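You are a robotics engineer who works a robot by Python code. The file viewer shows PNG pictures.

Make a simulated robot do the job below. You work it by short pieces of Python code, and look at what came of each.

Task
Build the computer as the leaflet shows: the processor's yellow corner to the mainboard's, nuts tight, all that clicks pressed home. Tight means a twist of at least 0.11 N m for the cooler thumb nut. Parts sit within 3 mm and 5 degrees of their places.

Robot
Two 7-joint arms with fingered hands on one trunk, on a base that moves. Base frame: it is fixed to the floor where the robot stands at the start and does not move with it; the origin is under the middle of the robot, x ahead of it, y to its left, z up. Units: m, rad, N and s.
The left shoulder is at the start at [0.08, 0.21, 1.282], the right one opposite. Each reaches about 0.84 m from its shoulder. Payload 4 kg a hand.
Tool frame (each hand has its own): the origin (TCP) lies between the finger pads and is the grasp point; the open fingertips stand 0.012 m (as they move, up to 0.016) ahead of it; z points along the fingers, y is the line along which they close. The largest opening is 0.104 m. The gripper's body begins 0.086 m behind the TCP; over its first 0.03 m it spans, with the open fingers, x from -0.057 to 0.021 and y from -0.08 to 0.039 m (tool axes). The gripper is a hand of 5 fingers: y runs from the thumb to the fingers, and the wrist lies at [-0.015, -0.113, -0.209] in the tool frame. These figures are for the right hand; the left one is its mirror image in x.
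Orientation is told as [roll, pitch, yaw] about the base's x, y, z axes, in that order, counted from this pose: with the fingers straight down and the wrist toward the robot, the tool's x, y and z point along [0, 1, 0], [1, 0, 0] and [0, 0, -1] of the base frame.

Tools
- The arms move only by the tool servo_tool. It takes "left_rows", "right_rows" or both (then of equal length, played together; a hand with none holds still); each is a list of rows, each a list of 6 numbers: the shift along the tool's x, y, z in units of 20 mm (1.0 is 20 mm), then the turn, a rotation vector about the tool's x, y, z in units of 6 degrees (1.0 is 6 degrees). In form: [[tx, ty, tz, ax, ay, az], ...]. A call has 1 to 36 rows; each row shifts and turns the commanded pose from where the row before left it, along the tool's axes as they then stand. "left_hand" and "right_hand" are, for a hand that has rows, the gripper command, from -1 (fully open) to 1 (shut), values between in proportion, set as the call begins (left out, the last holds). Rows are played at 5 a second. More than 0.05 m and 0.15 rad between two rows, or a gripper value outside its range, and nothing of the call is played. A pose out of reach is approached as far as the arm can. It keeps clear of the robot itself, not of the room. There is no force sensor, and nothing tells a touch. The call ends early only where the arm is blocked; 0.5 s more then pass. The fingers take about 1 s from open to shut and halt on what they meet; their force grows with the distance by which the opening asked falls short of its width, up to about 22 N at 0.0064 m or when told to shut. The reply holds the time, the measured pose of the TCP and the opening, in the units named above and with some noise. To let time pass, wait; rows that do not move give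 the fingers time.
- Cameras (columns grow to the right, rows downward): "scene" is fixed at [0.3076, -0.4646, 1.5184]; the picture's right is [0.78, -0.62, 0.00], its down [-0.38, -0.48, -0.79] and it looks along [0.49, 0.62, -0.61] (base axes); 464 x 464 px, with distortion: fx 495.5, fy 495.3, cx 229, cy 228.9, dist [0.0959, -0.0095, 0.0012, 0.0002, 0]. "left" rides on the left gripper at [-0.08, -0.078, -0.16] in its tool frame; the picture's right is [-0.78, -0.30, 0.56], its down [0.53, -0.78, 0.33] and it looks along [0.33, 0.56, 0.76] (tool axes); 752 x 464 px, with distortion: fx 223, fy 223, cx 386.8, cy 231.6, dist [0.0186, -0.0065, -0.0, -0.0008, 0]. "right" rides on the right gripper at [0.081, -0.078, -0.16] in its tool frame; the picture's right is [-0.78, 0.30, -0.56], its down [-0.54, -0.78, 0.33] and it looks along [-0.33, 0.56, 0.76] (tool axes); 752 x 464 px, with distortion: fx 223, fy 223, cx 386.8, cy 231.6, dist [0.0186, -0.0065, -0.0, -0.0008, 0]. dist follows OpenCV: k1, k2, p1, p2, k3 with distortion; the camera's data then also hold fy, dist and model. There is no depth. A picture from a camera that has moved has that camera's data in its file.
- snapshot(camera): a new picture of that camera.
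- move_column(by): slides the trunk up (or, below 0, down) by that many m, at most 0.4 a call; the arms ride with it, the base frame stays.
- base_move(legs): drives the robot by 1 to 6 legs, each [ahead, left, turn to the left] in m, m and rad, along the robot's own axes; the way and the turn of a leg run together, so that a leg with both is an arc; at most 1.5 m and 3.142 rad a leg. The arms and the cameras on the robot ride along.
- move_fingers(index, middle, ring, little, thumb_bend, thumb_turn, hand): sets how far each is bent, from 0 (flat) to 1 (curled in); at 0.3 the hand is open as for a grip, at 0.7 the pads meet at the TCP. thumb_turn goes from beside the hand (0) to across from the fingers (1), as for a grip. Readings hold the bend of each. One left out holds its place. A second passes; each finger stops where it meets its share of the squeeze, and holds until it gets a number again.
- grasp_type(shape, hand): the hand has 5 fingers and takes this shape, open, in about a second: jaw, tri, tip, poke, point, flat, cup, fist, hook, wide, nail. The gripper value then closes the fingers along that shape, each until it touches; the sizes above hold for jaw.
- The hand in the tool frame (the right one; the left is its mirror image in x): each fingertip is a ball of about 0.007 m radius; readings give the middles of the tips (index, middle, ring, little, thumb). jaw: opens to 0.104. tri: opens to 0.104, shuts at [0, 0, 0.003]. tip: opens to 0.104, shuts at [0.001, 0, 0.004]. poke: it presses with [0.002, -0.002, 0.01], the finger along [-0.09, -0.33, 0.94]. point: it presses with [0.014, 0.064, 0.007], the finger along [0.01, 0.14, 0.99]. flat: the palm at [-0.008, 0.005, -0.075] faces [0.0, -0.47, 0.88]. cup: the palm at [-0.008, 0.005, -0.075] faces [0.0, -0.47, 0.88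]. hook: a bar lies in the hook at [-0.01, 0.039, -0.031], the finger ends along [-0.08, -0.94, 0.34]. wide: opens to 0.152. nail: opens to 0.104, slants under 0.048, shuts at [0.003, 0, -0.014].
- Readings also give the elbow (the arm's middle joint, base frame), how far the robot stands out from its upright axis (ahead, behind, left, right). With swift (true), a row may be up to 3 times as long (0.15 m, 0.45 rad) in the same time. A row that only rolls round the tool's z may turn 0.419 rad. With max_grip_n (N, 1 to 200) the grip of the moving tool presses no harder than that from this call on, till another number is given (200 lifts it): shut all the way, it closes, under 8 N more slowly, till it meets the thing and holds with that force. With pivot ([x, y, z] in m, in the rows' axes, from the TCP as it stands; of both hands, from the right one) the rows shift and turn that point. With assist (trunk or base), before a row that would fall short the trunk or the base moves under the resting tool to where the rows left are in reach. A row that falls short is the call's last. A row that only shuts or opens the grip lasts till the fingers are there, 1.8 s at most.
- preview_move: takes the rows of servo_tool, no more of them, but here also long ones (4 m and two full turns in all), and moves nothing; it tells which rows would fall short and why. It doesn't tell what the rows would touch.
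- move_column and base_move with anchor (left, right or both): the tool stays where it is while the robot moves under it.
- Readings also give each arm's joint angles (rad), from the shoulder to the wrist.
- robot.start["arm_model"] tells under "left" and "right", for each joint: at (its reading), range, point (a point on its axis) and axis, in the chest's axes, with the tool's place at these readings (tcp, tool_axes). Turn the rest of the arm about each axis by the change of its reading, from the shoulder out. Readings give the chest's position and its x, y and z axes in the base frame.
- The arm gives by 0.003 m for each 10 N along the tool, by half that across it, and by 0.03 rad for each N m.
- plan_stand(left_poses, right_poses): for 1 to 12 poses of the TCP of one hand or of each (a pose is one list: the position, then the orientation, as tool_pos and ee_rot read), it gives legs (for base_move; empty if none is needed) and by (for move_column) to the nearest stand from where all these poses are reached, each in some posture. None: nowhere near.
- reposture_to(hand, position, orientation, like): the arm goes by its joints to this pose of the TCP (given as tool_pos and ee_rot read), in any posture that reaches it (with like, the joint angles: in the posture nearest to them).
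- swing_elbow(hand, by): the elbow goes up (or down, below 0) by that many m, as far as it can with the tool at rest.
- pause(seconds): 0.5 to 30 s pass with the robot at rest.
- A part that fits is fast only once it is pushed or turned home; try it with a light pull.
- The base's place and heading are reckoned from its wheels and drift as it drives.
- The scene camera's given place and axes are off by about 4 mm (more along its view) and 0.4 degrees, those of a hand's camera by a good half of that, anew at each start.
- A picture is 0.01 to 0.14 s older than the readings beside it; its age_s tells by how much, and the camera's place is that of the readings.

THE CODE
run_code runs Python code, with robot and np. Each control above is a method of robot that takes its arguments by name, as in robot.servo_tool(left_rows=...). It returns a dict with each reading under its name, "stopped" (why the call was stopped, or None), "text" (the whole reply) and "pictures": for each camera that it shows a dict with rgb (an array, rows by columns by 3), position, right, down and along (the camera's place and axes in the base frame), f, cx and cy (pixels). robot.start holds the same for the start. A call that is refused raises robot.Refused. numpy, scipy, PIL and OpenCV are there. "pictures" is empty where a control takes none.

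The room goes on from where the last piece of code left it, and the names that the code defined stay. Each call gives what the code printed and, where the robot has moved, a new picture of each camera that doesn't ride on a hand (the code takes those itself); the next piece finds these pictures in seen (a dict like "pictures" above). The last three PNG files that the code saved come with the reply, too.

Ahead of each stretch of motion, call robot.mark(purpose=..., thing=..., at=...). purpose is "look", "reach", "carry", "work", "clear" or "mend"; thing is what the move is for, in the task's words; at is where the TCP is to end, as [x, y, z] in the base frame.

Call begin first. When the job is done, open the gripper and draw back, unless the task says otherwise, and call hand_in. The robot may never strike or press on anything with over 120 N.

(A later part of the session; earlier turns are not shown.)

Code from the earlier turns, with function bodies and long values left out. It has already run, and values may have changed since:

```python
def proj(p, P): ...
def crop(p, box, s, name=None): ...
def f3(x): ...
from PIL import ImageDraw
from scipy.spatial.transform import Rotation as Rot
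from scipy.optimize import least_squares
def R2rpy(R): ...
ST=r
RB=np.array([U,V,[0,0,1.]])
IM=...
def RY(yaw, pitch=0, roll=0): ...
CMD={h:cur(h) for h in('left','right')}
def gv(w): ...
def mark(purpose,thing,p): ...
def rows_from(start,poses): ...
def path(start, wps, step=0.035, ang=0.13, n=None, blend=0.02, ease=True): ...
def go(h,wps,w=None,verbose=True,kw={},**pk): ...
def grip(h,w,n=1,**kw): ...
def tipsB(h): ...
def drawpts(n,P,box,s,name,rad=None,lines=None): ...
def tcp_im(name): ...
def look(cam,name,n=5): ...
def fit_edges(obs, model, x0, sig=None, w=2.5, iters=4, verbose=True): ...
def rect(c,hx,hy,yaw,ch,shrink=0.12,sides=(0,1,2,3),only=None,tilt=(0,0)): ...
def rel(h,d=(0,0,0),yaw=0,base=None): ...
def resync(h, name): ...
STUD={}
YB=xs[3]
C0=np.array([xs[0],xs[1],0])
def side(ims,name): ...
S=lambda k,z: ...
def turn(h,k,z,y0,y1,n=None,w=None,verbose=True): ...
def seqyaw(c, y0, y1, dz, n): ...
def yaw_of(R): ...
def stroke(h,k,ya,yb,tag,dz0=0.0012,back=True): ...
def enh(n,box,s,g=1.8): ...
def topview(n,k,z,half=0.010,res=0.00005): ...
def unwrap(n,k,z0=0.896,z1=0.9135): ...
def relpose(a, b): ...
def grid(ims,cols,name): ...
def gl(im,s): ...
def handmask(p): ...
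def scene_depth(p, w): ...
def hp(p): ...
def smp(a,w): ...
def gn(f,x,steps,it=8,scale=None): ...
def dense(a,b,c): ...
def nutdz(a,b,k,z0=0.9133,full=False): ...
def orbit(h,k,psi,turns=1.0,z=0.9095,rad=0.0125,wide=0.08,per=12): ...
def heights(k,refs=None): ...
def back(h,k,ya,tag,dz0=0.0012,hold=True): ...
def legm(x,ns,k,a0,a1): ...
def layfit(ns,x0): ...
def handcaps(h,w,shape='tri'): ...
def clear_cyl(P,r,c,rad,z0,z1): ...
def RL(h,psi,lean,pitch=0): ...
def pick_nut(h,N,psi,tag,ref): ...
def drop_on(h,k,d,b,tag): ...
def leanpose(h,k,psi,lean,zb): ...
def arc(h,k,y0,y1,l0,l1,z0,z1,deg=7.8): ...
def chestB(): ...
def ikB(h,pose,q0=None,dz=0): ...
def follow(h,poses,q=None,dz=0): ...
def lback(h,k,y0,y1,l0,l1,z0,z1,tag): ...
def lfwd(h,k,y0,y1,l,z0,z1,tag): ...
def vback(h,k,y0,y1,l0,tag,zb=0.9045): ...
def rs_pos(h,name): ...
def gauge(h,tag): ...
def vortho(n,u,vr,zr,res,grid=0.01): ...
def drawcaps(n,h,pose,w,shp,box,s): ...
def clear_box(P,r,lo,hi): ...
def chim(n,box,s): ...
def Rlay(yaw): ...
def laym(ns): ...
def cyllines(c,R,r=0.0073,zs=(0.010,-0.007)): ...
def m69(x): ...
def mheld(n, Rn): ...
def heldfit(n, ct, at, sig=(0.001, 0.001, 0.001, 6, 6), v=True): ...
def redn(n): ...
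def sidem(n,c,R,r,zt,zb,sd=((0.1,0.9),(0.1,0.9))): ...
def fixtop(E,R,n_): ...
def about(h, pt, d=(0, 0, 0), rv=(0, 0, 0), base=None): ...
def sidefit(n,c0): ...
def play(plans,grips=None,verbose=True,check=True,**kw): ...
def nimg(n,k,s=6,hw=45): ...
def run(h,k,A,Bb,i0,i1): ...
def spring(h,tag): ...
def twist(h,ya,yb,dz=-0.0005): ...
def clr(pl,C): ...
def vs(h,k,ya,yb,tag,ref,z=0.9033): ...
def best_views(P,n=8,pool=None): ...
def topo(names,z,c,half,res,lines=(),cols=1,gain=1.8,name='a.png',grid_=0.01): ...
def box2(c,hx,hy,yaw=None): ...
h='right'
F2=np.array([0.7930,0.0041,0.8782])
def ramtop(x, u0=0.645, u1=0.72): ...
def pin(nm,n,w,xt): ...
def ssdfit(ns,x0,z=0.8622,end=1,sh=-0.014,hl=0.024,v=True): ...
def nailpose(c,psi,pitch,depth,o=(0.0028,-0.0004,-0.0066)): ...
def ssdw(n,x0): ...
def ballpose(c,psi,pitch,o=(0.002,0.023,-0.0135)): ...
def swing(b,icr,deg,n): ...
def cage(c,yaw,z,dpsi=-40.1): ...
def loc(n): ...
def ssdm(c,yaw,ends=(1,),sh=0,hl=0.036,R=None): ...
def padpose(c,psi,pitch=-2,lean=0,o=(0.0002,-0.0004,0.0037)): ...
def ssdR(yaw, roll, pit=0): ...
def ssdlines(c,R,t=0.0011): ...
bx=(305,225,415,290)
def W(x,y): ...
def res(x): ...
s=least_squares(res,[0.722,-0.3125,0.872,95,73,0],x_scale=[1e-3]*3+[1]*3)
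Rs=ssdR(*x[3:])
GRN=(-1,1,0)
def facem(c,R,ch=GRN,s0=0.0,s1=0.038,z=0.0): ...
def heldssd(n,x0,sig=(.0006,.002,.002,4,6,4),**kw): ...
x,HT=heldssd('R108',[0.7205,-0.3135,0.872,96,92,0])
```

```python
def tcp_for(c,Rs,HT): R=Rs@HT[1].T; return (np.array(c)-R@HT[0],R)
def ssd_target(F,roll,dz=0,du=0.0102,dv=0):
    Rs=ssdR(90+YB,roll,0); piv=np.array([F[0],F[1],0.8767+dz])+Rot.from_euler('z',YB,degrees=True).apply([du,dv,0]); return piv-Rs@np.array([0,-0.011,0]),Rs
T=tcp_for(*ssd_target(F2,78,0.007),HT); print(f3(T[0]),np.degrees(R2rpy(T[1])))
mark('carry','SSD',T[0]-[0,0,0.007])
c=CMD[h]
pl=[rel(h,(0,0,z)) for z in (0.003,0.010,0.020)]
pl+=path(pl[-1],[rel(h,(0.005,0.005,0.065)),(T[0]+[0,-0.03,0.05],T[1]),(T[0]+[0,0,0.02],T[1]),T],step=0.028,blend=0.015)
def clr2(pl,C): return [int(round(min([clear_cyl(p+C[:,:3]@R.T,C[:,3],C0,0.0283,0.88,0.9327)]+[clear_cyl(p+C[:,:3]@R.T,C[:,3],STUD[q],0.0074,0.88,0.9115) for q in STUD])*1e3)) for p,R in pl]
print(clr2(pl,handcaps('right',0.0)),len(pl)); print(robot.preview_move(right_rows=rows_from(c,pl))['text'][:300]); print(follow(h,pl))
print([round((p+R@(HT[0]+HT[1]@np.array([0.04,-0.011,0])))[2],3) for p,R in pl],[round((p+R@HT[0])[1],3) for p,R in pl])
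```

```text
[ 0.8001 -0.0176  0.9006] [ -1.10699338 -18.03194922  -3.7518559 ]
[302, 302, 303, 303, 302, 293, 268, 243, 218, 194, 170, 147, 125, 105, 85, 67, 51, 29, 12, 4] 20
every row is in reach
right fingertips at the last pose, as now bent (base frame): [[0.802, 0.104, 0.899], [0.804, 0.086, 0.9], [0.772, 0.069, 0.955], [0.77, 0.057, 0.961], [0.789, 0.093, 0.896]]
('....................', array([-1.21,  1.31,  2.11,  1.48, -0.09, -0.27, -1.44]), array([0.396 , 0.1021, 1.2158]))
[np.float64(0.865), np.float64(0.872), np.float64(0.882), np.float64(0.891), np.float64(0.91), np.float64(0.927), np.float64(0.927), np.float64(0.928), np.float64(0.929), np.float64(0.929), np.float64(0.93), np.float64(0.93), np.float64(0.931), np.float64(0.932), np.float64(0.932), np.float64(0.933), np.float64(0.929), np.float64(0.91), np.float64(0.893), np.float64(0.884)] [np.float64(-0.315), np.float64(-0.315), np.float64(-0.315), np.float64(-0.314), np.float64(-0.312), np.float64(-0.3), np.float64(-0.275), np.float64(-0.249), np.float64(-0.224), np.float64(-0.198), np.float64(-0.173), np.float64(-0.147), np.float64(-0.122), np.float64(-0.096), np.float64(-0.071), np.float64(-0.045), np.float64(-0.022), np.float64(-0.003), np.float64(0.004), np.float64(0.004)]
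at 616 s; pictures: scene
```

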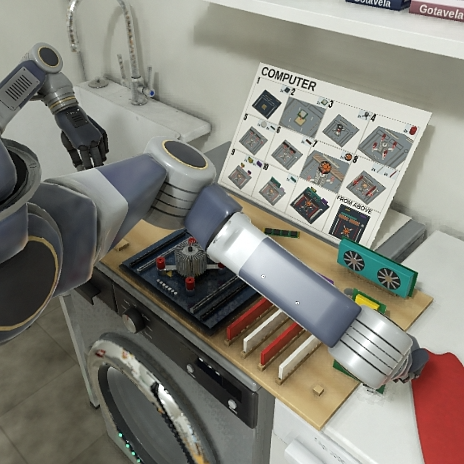

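```python
import inspect
for p,R in pl:
    c=p+R@HT[0]; Rs=R@HT[1]
    cor=[c+Rs@np.array([a,b,0]) for a in(.04,-.04) for b in(.011,-.011)]
    print(np.round(p,4),'ssd c',np.round(c,4),'low z',round(min(q[2] for q in cor),4))
print(ST['right_elbow'] if 'right_elbow' in ST else ST.keys())
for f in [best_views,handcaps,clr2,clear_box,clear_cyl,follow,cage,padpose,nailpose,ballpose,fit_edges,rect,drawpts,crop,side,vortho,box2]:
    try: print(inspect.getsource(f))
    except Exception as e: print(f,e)
```

```text
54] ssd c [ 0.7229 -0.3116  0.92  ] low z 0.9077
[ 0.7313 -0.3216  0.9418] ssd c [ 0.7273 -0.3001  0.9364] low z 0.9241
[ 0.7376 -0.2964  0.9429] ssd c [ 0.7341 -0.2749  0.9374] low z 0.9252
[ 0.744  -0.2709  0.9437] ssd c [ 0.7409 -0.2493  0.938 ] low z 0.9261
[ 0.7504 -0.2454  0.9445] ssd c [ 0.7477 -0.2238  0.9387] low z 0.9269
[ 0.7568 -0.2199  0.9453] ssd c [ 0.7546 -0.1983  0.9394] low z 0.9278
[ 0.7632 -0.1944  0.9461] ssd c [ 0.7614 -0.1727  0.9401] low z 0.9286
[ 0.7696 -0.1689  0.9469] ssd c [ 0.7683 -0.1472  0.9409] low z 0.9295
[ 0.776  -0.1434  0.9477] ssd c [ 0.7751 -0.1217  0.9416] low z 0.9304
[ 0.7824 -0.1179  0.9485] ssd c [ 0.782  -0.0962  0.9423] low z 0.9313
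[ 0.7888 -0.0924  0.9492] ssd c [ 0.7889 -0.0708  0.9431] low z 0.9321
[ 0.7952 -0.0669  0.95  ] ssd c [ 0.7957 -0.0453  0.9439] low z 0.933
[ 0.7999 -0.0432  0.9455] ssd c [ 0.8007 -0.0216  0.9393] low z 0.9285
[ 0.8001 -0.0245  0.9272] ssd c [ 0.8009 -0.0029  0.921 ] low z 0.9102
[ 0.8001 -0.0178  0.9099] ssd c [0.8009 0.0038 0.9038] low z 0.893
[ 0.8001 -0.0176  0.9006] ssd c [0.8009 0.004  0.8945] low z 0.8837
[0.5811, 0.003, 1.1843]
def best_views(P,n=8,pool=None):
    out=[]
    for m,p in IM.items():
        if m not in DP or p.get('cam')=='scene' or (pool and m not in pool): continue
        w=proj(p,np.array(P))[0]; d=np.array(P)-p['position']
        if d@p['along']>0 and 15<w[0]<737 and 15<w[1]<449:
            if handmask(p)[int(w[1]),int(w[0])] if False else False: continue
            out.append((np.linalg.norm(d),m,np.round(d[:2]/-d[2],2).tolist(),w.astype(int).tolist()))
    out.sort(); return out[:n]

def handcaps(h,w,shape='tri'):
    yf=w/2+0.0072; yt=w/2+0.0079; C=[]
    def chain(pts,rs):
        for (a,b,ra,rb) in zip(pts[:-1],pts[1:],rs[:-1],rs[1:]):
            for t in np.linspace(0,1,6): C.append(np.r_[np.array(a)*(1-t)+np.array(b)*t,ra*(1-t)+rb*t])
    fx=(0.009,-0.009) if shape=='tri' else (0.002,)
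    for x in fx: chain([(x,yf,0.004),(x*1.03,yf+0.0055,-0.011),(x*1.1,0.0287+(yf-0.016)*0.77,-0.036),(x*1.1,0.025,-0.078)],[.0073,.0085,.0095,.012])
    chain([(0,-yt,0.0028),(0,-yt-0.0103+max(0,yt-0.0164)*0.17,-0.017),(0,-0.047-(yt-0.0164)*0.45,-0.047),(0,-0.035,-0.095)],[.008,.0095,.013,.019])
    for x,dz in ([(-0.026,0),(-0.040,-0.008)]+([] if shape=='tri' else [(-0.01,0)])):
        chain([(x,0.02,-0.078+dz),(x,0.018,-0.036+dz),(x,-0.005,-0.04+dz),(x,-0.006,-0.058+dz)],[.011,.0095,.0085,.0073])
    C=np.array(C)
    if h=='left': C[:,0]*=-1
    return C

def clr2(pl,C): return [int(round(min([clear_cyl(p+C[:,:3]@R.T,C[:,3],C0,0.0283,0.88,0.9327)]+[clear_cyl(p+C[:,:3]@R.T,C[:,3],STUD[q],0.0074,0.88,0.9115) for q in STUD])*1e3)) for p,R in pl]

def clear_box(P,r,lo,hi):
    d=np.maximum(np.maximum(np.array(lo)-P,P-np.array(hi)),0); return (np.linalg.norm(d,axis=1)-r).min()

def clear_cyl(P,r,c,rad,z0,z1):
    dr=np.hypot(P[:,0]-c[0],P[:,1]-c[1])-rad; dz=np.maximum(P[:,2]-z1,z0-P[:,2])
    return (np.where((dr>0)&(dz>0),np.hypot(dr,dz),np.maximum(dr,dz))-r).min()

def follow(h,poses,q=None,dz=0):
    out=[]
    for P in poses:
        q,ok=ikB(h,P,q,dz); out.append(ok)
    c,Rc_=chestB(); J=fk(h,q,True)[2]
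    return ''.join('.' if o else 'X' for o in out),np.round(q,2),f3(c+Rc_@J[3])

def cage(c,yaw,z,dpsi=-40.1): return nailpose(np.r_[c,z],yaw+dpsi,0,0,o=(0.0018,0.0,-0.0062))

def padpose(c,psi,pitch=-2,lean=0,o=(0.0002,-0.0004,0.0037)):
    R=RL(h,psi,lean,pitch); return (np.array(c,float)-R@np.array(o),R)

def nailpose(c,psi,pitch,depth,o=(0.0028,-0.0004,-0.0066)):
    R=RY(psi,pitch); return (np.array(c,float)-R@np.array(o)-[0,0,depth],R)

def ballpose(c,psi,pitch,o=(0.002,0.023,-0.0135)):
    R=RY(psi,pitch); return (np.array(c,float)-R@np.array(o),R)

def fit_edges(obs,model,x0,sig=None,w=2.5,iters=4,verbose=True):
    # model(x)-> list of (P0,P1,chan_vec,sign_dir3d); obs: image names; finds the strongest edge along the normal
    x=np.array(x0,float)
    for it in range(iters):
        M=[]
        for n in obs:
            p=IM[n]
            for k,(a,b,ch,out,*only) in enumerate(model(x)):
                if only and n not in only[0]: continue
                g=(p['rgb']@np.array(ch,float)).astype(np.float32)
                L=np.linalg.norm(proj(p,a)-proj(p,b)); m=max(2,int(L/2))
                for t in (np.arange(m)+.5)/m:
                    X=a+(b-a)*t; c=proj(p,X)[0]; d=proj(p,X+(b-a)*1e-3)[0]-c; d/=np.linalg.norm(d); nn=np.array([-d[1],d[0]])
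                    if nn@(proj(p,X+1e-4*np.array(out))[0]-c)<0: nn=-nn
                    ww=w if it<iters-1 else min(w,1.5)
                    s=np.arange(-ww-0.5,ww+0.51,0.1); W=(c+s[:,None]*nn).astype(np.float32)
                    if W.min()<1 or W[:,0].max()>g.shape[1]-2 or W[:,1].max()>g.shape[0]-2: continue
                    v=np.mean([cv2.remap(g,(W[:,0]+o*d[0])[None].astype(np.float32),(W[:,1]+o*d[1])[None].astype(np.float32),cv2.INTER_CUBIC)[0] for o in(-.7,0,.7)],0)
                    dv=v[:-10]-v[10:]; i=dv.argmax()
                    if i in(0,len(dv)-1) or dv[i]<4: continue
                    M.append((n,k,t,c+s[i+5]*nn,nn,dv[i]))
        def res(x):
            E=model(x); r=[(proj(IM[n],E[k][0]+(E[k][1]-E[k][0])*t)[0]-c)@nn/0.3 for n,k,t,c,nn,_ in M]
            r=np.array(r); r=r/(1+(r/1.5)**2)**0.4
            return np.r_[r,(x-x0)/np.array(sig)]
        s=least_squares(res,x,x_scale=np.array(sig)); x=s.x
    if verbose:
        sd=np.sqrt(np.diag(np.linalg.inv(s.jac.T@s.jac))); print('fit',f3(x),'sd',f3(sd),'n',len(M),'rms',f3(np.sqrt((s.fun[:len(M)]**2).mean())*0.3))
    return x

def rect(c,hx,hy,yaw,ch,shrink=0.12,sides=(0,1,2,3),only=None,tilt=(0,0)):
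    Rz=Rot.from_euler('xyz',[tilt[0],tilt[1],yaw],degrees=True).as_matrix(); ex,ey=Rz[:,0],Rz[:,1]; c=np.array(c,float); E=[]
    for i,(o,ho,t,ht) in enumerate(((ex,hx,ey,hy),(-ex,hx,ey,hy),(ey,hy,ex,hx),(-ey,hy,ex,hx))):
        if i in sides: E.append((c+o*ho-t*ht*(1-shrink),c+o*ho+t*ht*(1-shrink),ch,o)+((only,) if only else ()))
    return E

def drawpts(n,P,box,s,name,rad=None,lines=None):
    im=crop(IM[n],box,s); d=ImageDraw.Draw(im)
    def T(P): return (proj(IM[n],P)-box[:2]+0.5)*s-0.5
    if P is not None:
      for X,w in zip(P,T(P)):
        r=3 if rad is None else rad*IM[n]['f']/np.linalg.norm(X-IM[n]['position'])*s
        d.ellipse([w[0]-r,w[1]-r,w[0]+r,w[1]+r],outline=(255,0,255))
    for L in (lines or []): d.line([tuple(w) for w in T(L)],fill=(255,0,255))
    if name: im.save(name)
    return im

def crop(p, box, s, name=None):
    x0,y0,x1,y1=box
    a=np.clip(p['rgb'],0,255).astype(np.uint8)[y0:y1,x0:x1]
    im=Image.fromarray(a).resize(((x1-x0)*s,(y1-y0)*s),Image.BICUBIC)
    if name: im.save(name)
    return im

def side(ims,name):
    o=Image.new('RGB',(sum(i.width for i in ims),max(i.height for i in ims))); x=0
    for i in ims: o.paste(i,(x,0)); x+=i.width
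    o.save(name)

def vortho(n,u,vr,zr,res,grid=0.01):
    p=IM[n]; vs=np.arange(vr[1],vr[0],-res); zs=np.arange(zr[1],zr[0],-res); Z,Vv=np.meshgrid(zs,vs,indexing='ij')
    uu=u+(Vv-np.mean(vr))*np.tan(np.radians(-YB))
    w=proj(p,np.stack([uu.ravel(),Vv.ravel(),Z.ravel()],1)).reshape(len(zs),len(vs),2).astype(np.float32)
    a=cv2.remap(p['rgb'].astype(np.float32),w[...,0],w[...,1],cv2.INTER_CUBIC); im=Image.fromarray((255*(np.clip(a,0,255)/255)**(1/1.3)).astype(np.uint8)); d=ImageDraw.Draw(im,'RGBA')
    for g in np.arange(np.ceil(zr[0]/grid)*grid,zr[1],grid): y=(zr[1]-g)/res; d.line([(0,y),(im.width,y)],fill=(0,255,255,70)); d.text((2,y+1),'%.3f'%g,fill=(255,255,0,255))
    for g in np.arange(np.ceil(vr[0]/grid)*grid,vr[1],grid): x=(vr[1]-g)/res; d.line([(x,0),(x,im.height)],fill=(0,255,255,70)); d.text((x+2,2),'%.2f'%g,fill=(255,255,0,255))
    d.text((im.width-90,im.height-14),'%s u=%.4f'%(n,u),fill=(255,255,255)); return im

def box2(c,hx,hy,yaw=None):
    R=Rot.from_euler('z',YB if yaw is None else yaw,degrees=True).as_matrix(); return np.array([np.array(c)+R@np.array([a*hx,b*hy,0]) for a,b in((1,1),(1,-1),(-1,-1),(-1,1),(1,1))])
at 616 s; pictures: none, as the robot has not moved
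```

```python
h='right'
play({h:pl})
print(RB@np.array(ST['right_elbow']),ST['right_joints'] if 'right_joints' in ST else [k for k in ST])
look('right','s2a'); look('scene','s2s'); print(loc('s2a'))
side([crop(IM['s2a'],(150,60,650,464),2)],'a.png')
crop(IM['s2s'],(100,100,400,400),3,'b.png')
```

```text
right pos [ 0.8002 -0.0166  0.9012] rpy [ -1.19 -18.08  -3.83] w 0.0 cmd-meas [-0.1 -1.  -0.5] [0.09 0.04 0.1 ] t 620.6
[0.39253856 0.10216344 1.2174    ] ['stopped', 'text', 't', 'left_tool_pos', 'left_ee_rot', 'left_gripper_width', 'left_shape', 'left_bend', 'left_fingertips', 'left_joint angles', 'left_elbow', 'right_tool_pos', 'right_ee_rot', 'right_gripper_width', 'right_shape', 'right_bend', 'right_fingertips', 'right_joint angles', 'right_elbow', 'trunk travel left (down, up)', 'robot x, y, heading', 'stands out', 'chest position', 'chest axes', 'pictures', "left joints allow a turn about the tool's z of", "right joints allow a turn about the tool's z of", 'left hand out of reach, approached as far as the arm can']
(array([ 0.80025761, -0.01557731,  0.90090591]), array([[ 0.07383588,  0.94904885,  0.30635689],
       [ 0.99707177, -0.06412073, -0.04167023],
       [-0.01990326,  0.30853657, -0.95100423]]))
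at 621 s; pictures: scene, a.png, b.png
```

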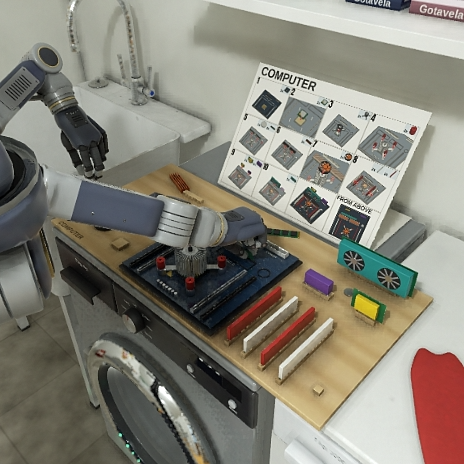

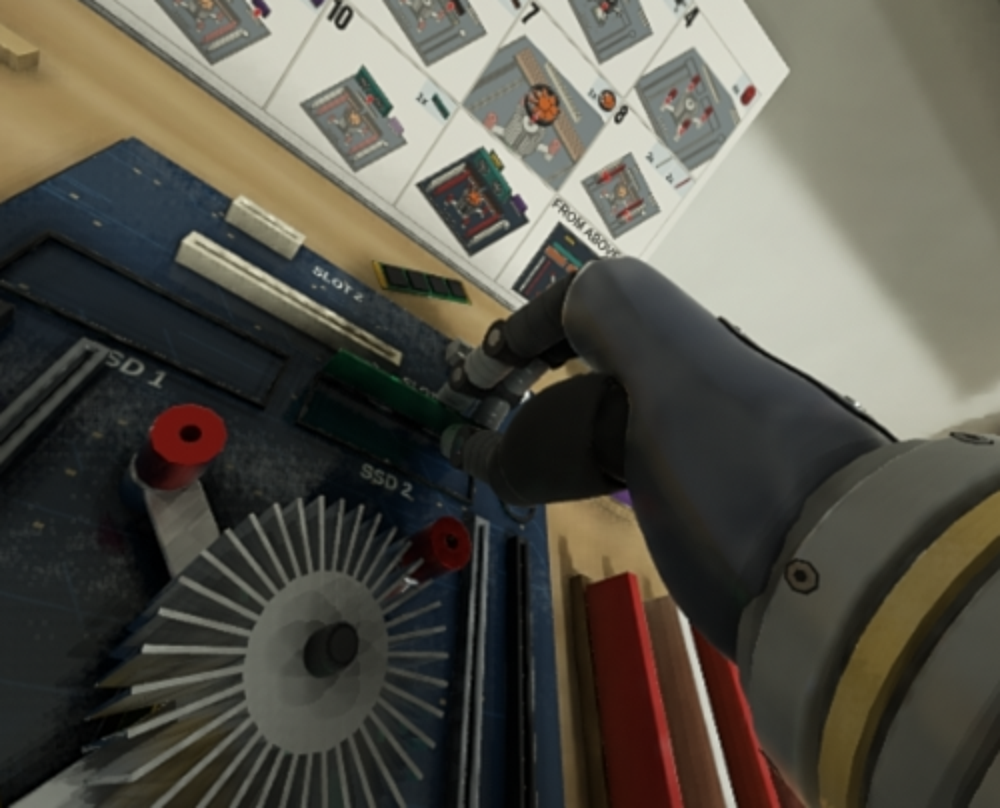

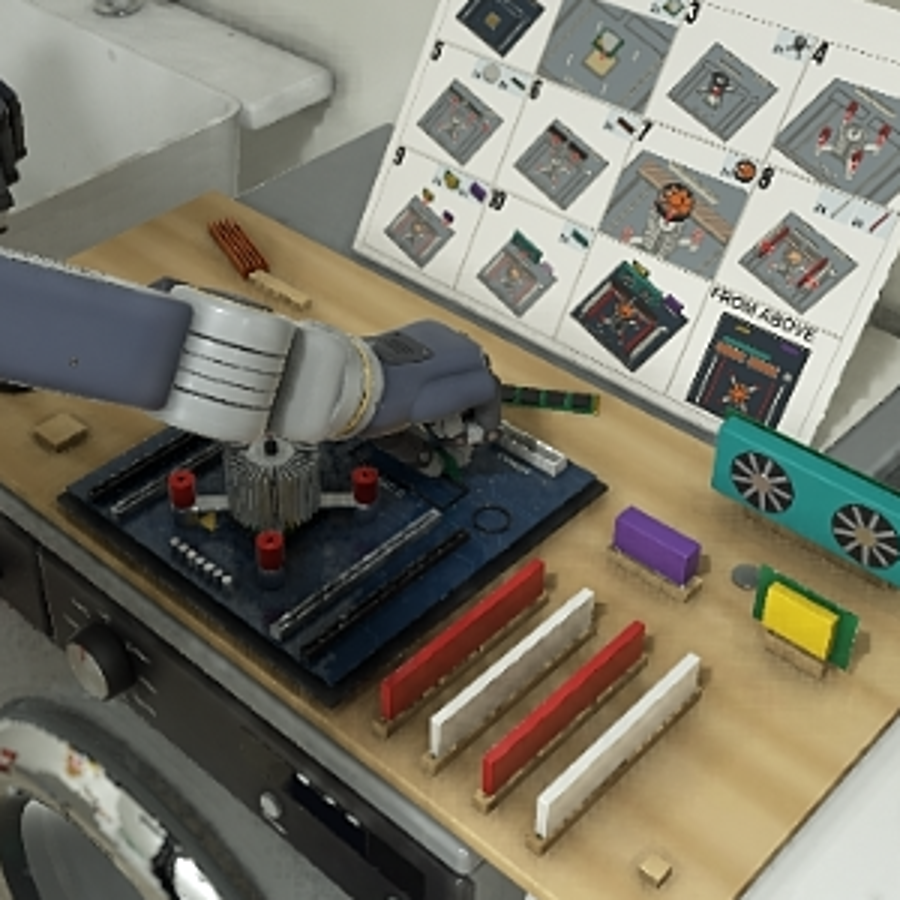

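```python
print(ST['t'],ST['right_joint angles'])
p,R=tcp_im('s2a'); c=p+R@HT[0]; Rs=R@HT[1]
e=Rot.from_matrix(Rs).as_euler('ZYX',degrees=True); print(c,e)
x0=np.r_[c,e[0],e[2],e[1]]
xs,HT2=heldssd('s2a',x0)
print(HT2[0]-HT[0], np.degrees(Rot.from_matrix(HT2[1]@HT[1].T).as_rotvec()))
def ssdbox(c,Rs): return np.array([c+Rs@np.array([a*.04,b*.011,0]) for a,b in((1,1),(1,-1),(-1,-1),(-1,1),(1,1))])
p=dict(IM['s2a']); g=dict(p); g['rgb']=255*(np.clip(p['rgb'],0,255)/255)**(1/1.9); IM['_g']=g
box=(270,210,440,340)
a=crop(g,box,6); b=drawpts('_g',None,box,6,None,lines=[ssdbox(xs[:3],ssdR(*xs[3:])),box2(np.r_[F2[:2],0.8782],0.0115,0.0405),box2(np.r_[F2[:2],0.8782],0.0135,0.0425)])
grid([a,b],1,'a.png')
```

```text
620.6 [-1.225, 1.304, 2.101, 1.48, -0.094, -0.274, -1.414]
[0.80116015 0.00603568 0.89468954] [8.93593927e+01 8.38752841e-02 7.80657335e+01]
fit [ 8.01100e-01  6.80000e-03  8.94200e-01  9.01866e+01  7.85006e+01
 -4.00500e-01] sd [6.0000e-04 3.0000e-04 6.0000e-04 1.1579e+00 4.9740e-01 1.1429e+00] n 33 rms 0.1779
tips in SSD frame [[-14.2, 3.1, 7.3], [-31.5, 4.3, 7.2], [-22.6, 2.9, -7.4]] lower edge z [0.8837 0.8831]
[ 0.00073528 -0.00023325  0.00042516] [ 0.45111062  0.68912202 -0.65691714]
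at 621 s; pictures: a.png
```

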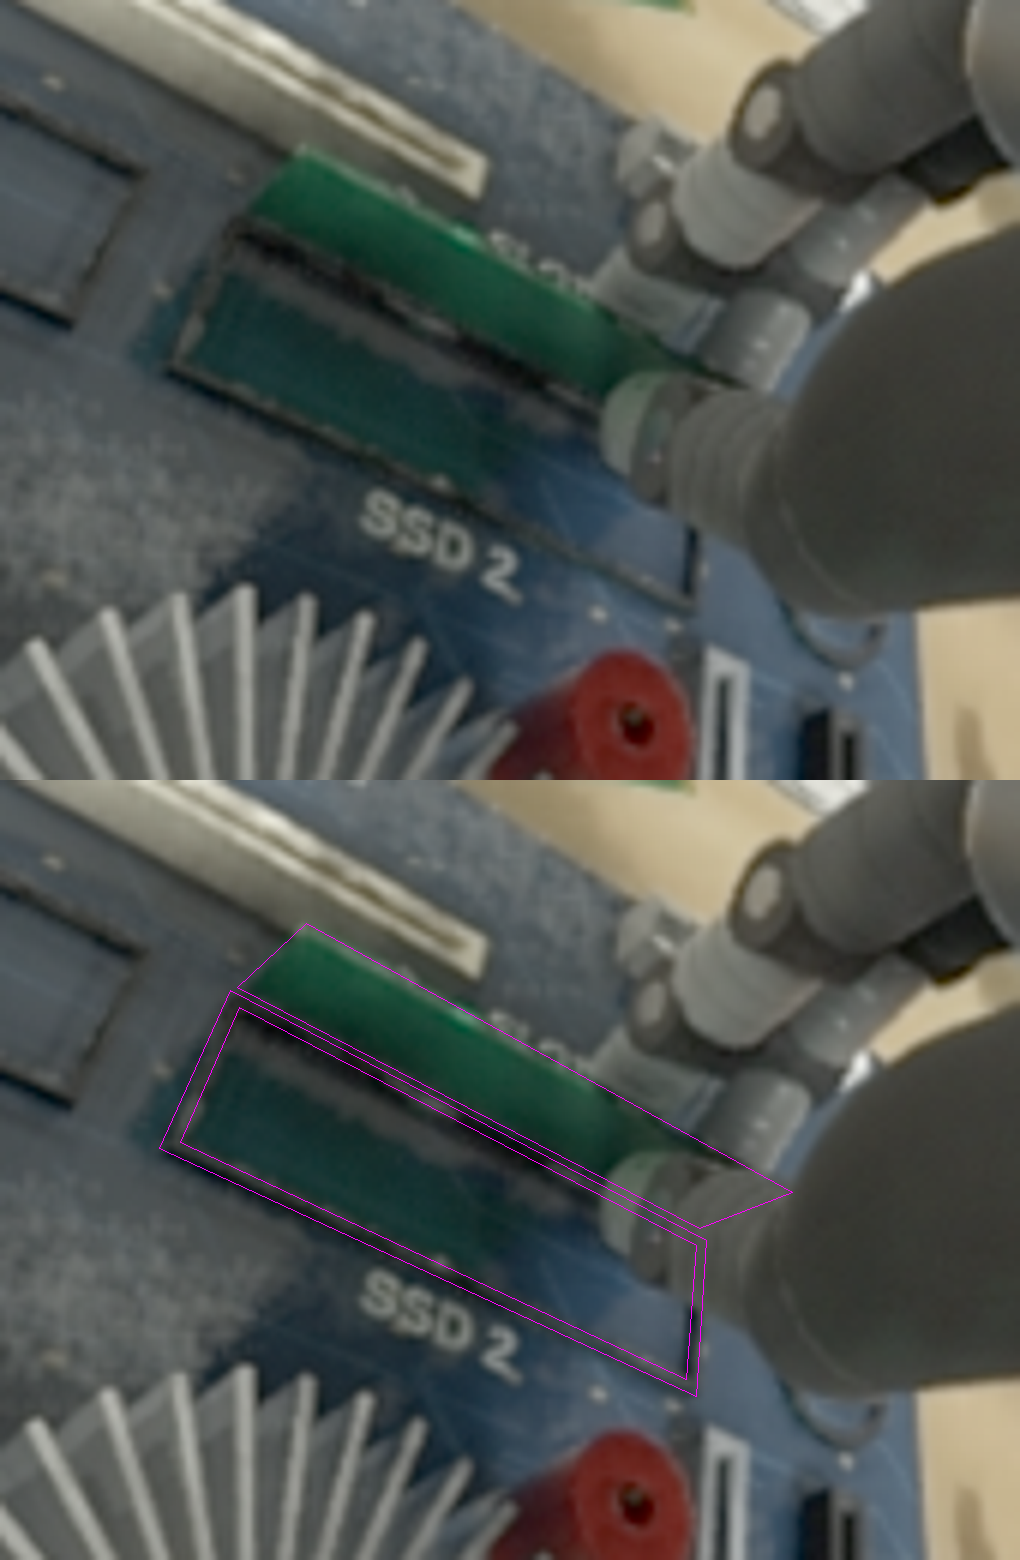

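```python
h='right'
HT=((HT[0]+HT2[0]*2)/3, Rot.from_matrix([HT[1],HT2[1]]).mean().as_matrix())
resync(h,'s2a')
T=tcp_for(*ssd_target(F2,78,0.0022,du=0.0095),HT)
print(T[0]-CMD[h][0])
go(h,[T],n=3)
look('right','s2b'); print(loc('s2b'))
p,R=tcp_im('s2b'); c=p+R@HT[0]; Rs=R@HT[1]; e=Rot.from_matrix(Rs).as_euler('ZYX',degrees=True); print(c,e)
xs,HT2=heldssd('s2b',np.r_[c,e[0],e[2],e[1]],sig=(.0004,.001,.0005,1,3,1))
def gam(n,gm=1.9):
    g=dict(IM[n]); g['rgb']=255*(np.clip(g['rgb'],0,255)/255)**(1/gm); IM['_g']=g; return g
g=gam('s2b'); box=(270,210,440,340)
a=crop(g,box,6); b=drawpts('_g',None,box,6,None,lines=[ssdbox(xs[:3],ssdR(*xs[3:])),box2(np.r_[F2[:2],0.8782],0.0115,0.0405),box2(np.r_[F2[:2],0.8782],0.0135,0.0425)])
grid([a,b],1,'a.png')
```

```text
resync [0.2 2.  0.3] [-0.08  0.07 -0.14]
[-0.00106051 -0.00246261 -0.00464589]
right pos [ 0.7986 -0.0195  0.8965] rpy [ -1.12 -18.04  -3.87] w 0.0 cmd-meas [ 0.6  1.5 -0.2] [-0.22 -0.21 -0.29] t 621.6
(array([ 0.79914778, -0.01846575,  0.89668913]), array([[ 0.07435659,  0.94890407,  0.30667925],
       [ 0.99704992, -0.06486834, -0.04103113],
       [-0.01904083,  0.30882546, -0.95092812]]))
[0.80003951 0.00363917 0.89016431] [89.74398613 -0.20562056 78.26355056]
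fit [ 8.00000e-01  4.00000e-03  8.90100e-01  9.00286e+01  7.88364e+01
 -3.58200e-01] sd [3.000e-04 2.000e-04 3.000e-04 6.866e-01 7.881e-01 6.945e-01] n 28 rms 0.1835
tips in SSD frame [[-14.3, 3.1, 7.3], [-31.7, 4.2, 7.3], [-22.8, 2.7, -7.3]] lower edge z [0.8796 0.8791]
at 622 s; pictures: scene, a.png
```

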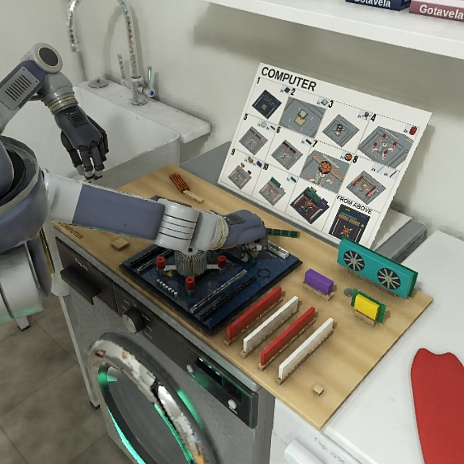

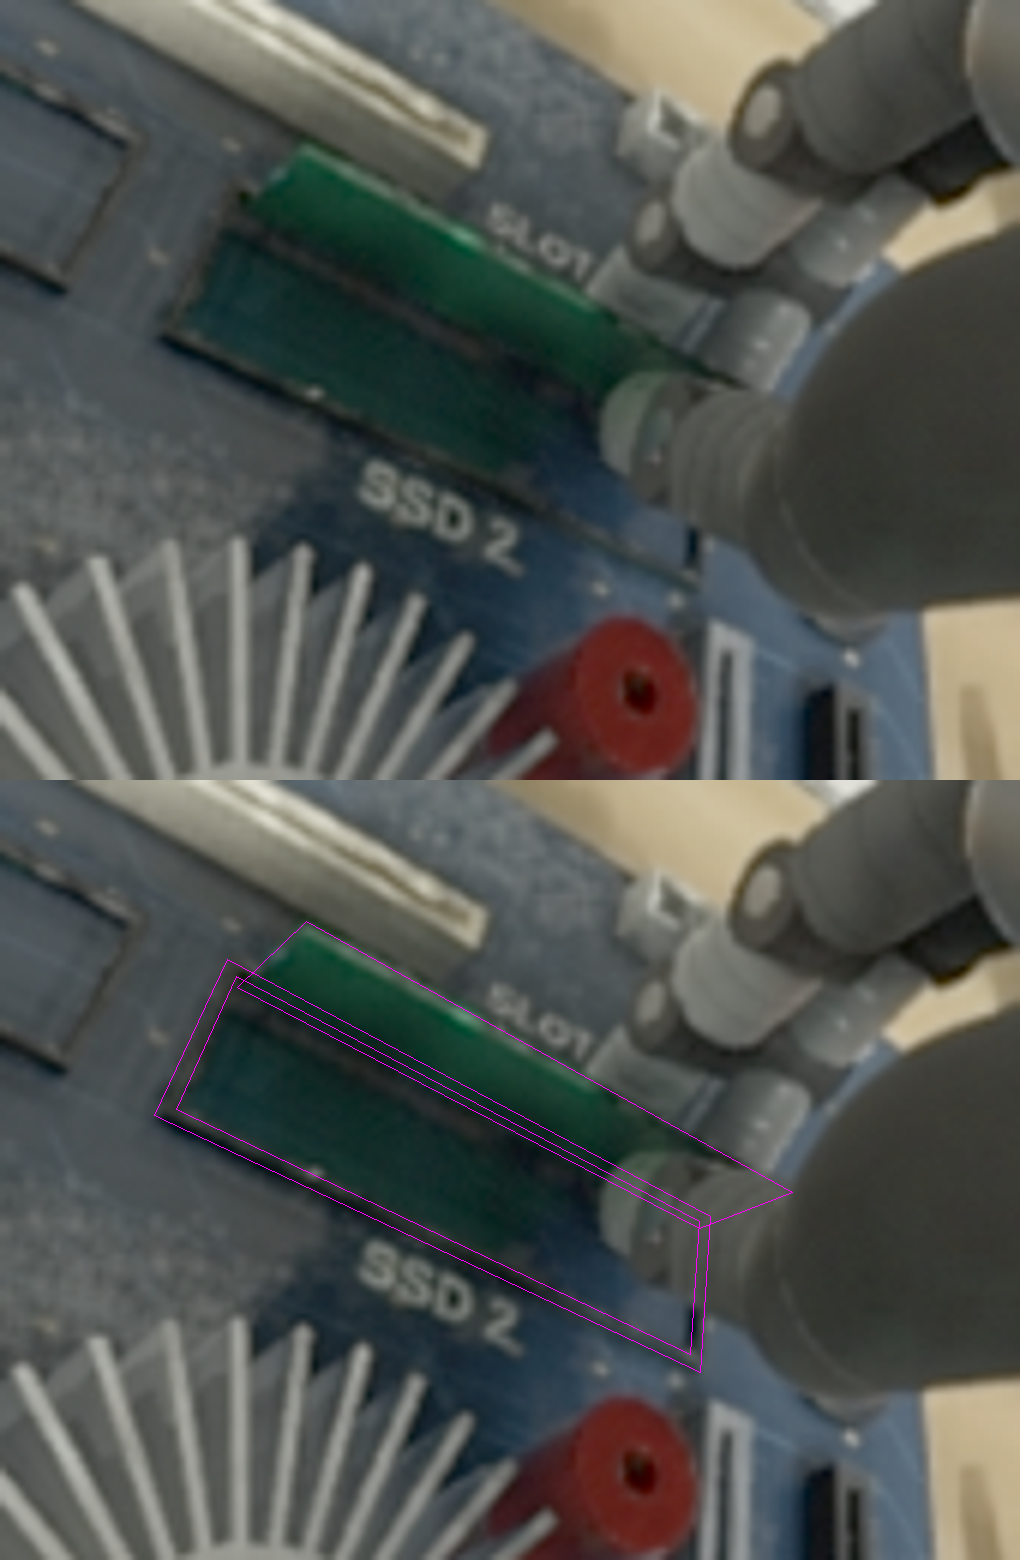

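```python
h='right'
HT=((HT[0]+HT2[0])/2, Rot.from_matrix([HT[1],HT2[1]]).mean().as_matrix())
resync(h,'s2b')
T1=tcp_for(*ssd_target(F2,78,-0.0002,du=0.0104),HT)
print(T1[0]-CMD[h][0],np.degrees(Rot.from_matrix(T1[1]@CMD[h][1].T).as_rotvec()))
print('tips',np.round(T1[0]+np.array(ST['right_fingertips'])[[0,1,4]]@T1[1].T,4))
w=0.024
for pit,dv in((-4,-0.026),(-4,-0.020),(-8,-0.026),(0,-0.022)):
    R2=RY(-3.5,pit); th=np.array([0.7722,dv,0.8905]); T2=(th-R2@np.array([0,-(w/2+0.0079),0.003]),R2)
    C=handcaps(h,w); P=T2[0]+C[:,:3]@R2.T
    print(pit,dv,np.round(T2[0],4),clr2([T2],C),'finger',np.round(P[0],4),'grey slot',round(clear_box(P,C[:,3],(0.632,-0.0435,0.87),(0.775,-0.034,0.886))*1e3,1))
    pp=path(T1,[T2],n=6); print(follow(h,pp)); print([clr2([q],handcaps(h,w*min(1,(i+1)/3)))[0] for i,q in enumerate(pp)])
```

```text
resync [-0.  -0.4  0.4] [0.21 0.26 0.24]
[ 0.00088192  0.00023042 -0.00276712] [-0.28447285 -0.54856946 -0.38669214]
tips [[ 0.8075 -0.0102  0.8917]
 [ 0.8071 -0.0275  0.8927]
 [ 0.7932 -0.0185  0.8884]]
-4 -0.026 [ 0.7918 -0.0272  0.8949] [6] finger [ 0.8118 -0.0194  0.8922] grey slot 1.3
('......', array([-0.9 ,  1.62,  2.4 ,  1.43, -0.56, -0.24, -1.49]), array([0.4835, 0.0662, 1.3146]))
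[-2, -2, 0, 3, 5, 6]
-4 -0.02 [ 0.7918 -0.0212  0.8949] [2] finger [ 0.8118 -0.0134  0.8922] grey slot 6.8
('......', array([-0.91,  1.63,  2.41,  1.42, -0.56, -0.22, -1.5 ]), array([0.4826, 0.0665, 1.3164]))
[-2, -3, -2, 0, 2, 2]
-8 -0.026 [ 0.7915 -0.0272  0.8962] [5] finger [ 0.8115 -0.0194  0.895 ] grey slot 1.3
('......', array([-1.01,  1.53,  2.28,  1.47, -0.41, -0.3 , -1.47]), array([0.4553, 0.0859, 1.2839]))
[-2, -3, -1, 2, 4, 5]
0 -0.022 [ 0.7921 -0.0232  0.8935] [5] finger [ 0.8118 -0.0154  0.8895] grey slot 4.9
('......', array([-0.78,  1.71,  2.55,  1.38, -0.78, -0.15, -1.45]), array([0.5102, 0.0389, 1.3422]))
[-2, -2, 0, 2, 4, 5]
at 622 s; pictures: none, as the robot has not moved
```

```python
p,R=tcp_im('s2b'); C=handcaps(h,0.0); P=p+C[:,:3]@R.T
g=gam('s2b',1.6); box=(300,180,560,420); s=4
im=crop(g,box,s); d=ImageDraw.Draw(im)
for X,r in list(zip(P,C[:,3]))[36:54]:
    w=(proj(g,X)[0]-box[:2]+.5)*s; rr=r*223/np.linalg.norm(X-g['position'])*s
    d.ellipse([w[0]-rr,w[1]-rr,w[0]+rr,w[1]+rr],outline=(255,0,255))
    print(np.round(X,4),round(r,4),round(clear_cyl(X[None],np.array([r]),STUD['FR'],0.0074,0.88,0.9115)*1e3,1),round(clear_cyl(X[None],np.array([r]),C0,0.0283,0.88,0.9327)*1e3,1))
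im.save('a.png')
look('scene','s2s'); crop(gam('s2s',1.4),(180,200,300,290),8,'b.png')
```

```text
[ 0.7925 -0.0181  0.8916] 0.008 35.8 67.4
[ 0.7893 -0.0178  0.8947] 0.0083 32.3 64.2
[ 0.7862 -0.0175  0.8978] 0.0086 28.9 61.0
[ 0.783  -0.0172  0.901 ] 0.0089 25.4 57.9
[ 0.7798 -0.0169  0.9041] 0.0092 22.0 54.8
[ 0.7767 -0.0166  0.9072] 0.0095 18.6 51.7
[ 0.7767 -0.0166  0.9072] 0.0095 18.6 51.7
[ 0.7701 -0.016   0.9114] 0.0102 11.5 45.4
[ 0.7635 -0.0154  0.9156] 0.0109 5.1 39.2
[ 0.7569 -0.0149  0.9197] 0.0116 0.9 33.1
[ 0.7503 -0.0143  0.9239] 0.0123 0.7 27.3
[ 0.7438 -0.0137  0.928 ] 0.013 3.6 21.8
[ 0.7438 -0.0137  0.928 ] 0.013 3.6 21.8
[ 0.7424 -0.0134  0.9377] 0.0142 12.0 19.9
[ 0.741  -0.0132  0.9473] 0.0154 20.4 20.3
[ 0.7396 -0.0129  0.957 ] 0.0166 28.9 23.2
[ 0.7382 -0.0126  0.9666] 0.0178 37.3 27.8
[ 0.7368 -0.0123  0.9762] 0.019 45.7 33.5
at 622 s; pictures: a.png, b.png
```

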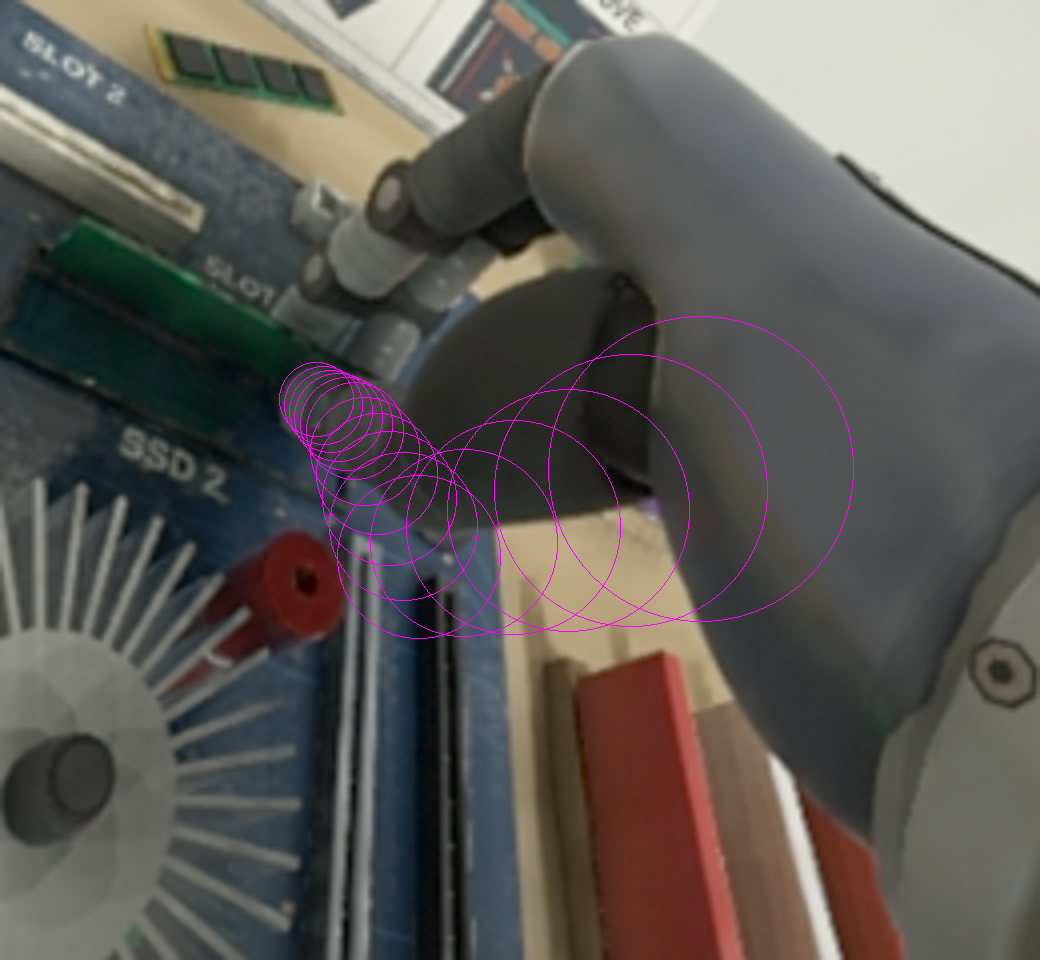

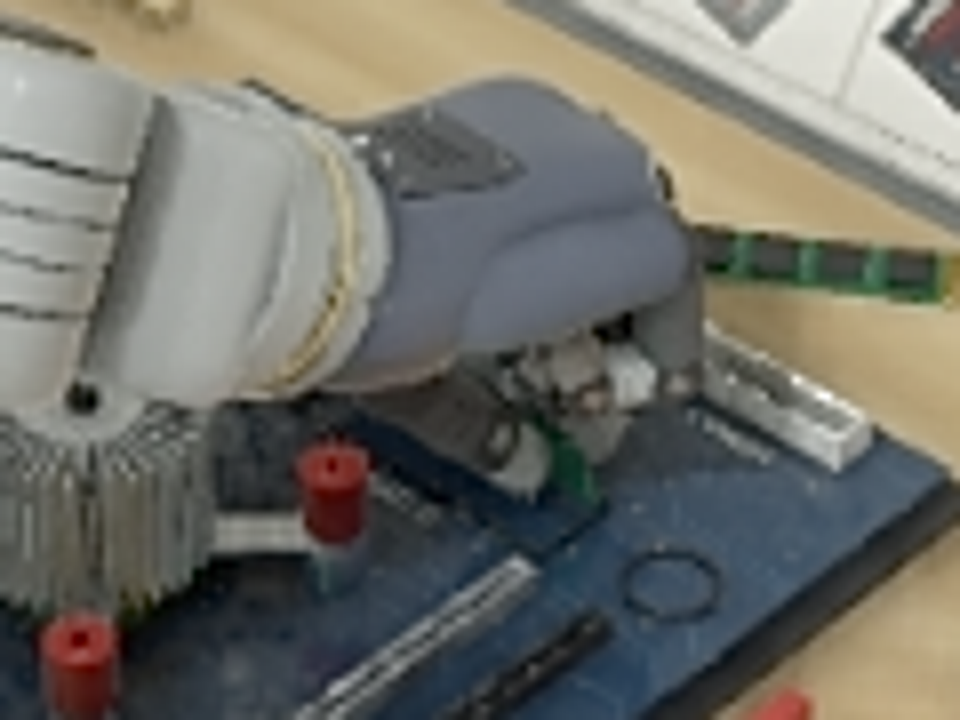

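```python
h='right'
go(h,[T1],n=2)
look('right','s2c'); print(loc('s2c'))
p,R=tcp_im('s2c'); c=p+R@HT[0]; Rs=R@HT[1]; e=Rot.from_matrix(Rs).as_euler('ZYX',degrees=True); print(c,e)
xs,HT2=heldssd('s2c',np.r_[c,e[0],e[2],e[1]],sig=(.0004,.001,.0005,1,3,1))
print('pivot',xs[:3]+ssdR(*xs[3:])@np.array([0,-.011,0]))
g=gam('s2c'); box=(270,210,440,340)
a=crop(g,box,6); b=drawpts('_g',None,box,6,None,lines=[ssdbox(xs[:3],ssdR(*xs[3:])),box2(np.r_[F2[:2],0.8782],0.0115,0.0405),box2(np.r_[F2[:2],0.8782],0.0135,0.0425)])
grid([a,b],1,'a.png')
```

```text
right pos [ 0.8    -0.0187  0.895 ] rpy [ -1.64 -19.    -4.06] w 0.0 cmd-meas [ 0.   0.5 -1. ] [ 0.25  0.43 -0.08] t 622.4
(array([ 0.80015563, -0.01823637,  0.89449759]), array([[ 0.08202279,  0.94347501,  0.32113419],
       [ 0.99627496, -0.06901483, -0.05170262],
       [-0.02661711,  0.32417874, -0.94562132]]))
[0.80129202 0.00400168 0.88775559] [89.46671538  0.21907358 77.65334431]
fit [8.01300e-01 3.60000e-03 8.87700e-01 8.95340e+01 7.76333e+01 2.15000e-01] sd [4.0000e-04 3.0000e-04 4.0000e-04 7.1250e-01 2.0667e+00 7.1190e-01] n 25 rms 0.1465
tips in SSD frame [[-13.8, 3.0, 7.3], [-31.1, 4.1, 7.3], [-22.2, 2.7, -7.3]] lower edge z [0.8769 0.8772]
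pivot [0.80362597 0.00354867 0.87700303]
at 622 s; pictures: scene, a.png
```

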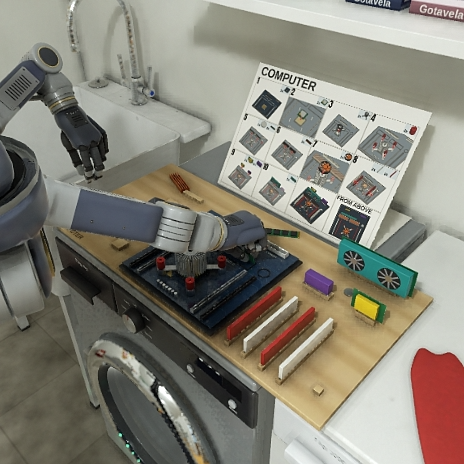

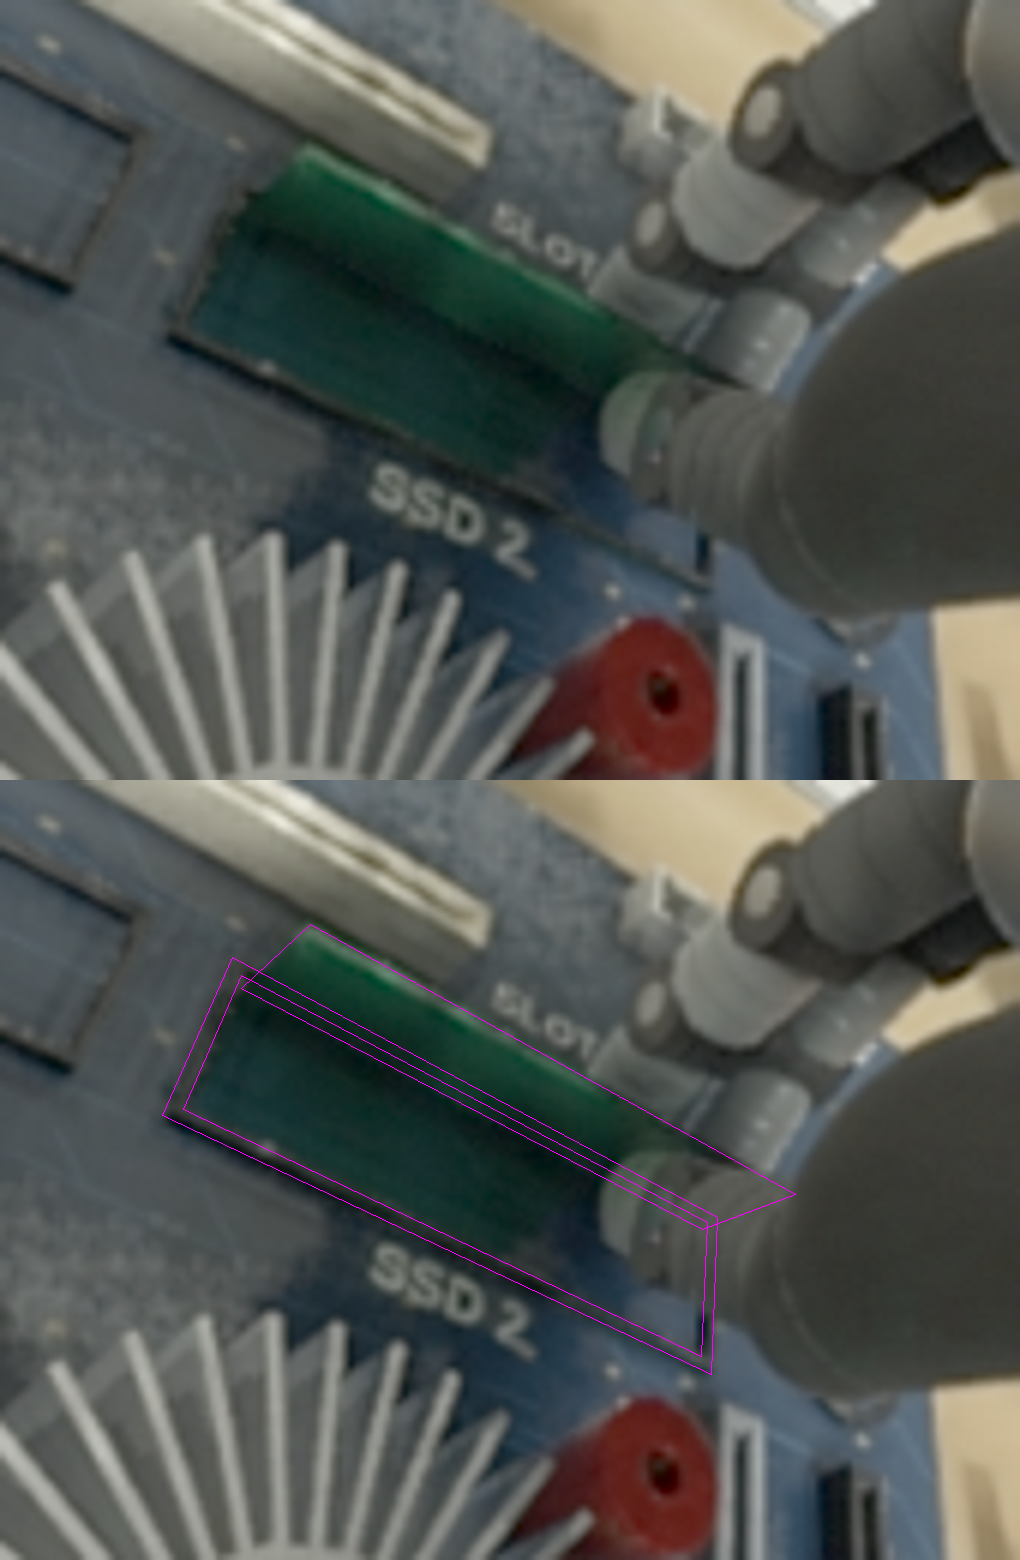

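```python
h='right'; w=0.024
R2=RY(-3.5,-3); th=np.array([0.7722,-0.021,0.8905]); T2=(th-R2@np.array([0,-(w/2+0.0079),0.003]),R2)
pp=[CMD[h]]+path(CMD[h],[T2],n=6)
play({h:pp},{h:gv(w)})
look('right','s2d'); print(loc('s2d'))
g=gam('s2d'); box=(270,190,470,360)
a=crop(g,box,5); b=drawpts('_g',None,box,5,None,lines=[box2(np.r_[F2[:2],0.8782],0.0115,0.0405),box2(np.r_[F2[:2],0.8782],0.0135,0.0425)])
grid([a,b],1,'a.png')
```

```text
right pos [ 0.7919 -0.0228  0.8942] rpy [ 0.12 -3.52 -3.6 ] w 0.0244 cmd-meas [0.  0.5 0.3] [-0.09  0.53  0.09] t 626.0
(array([ 0.79183861, -0.02320139,  0.8944906 ]), array([[ 6.34067201e-02,  9.96162172e-01,  6.03366725e-02],
       [ 9.97987626e-01, -6.33231250e-02, -3.29849743e-03],
       [ 5.34868293e-04,  6.04243995e-02, -9.98172633e-01]]))
at 626 s; pictures: scene, a.png
```

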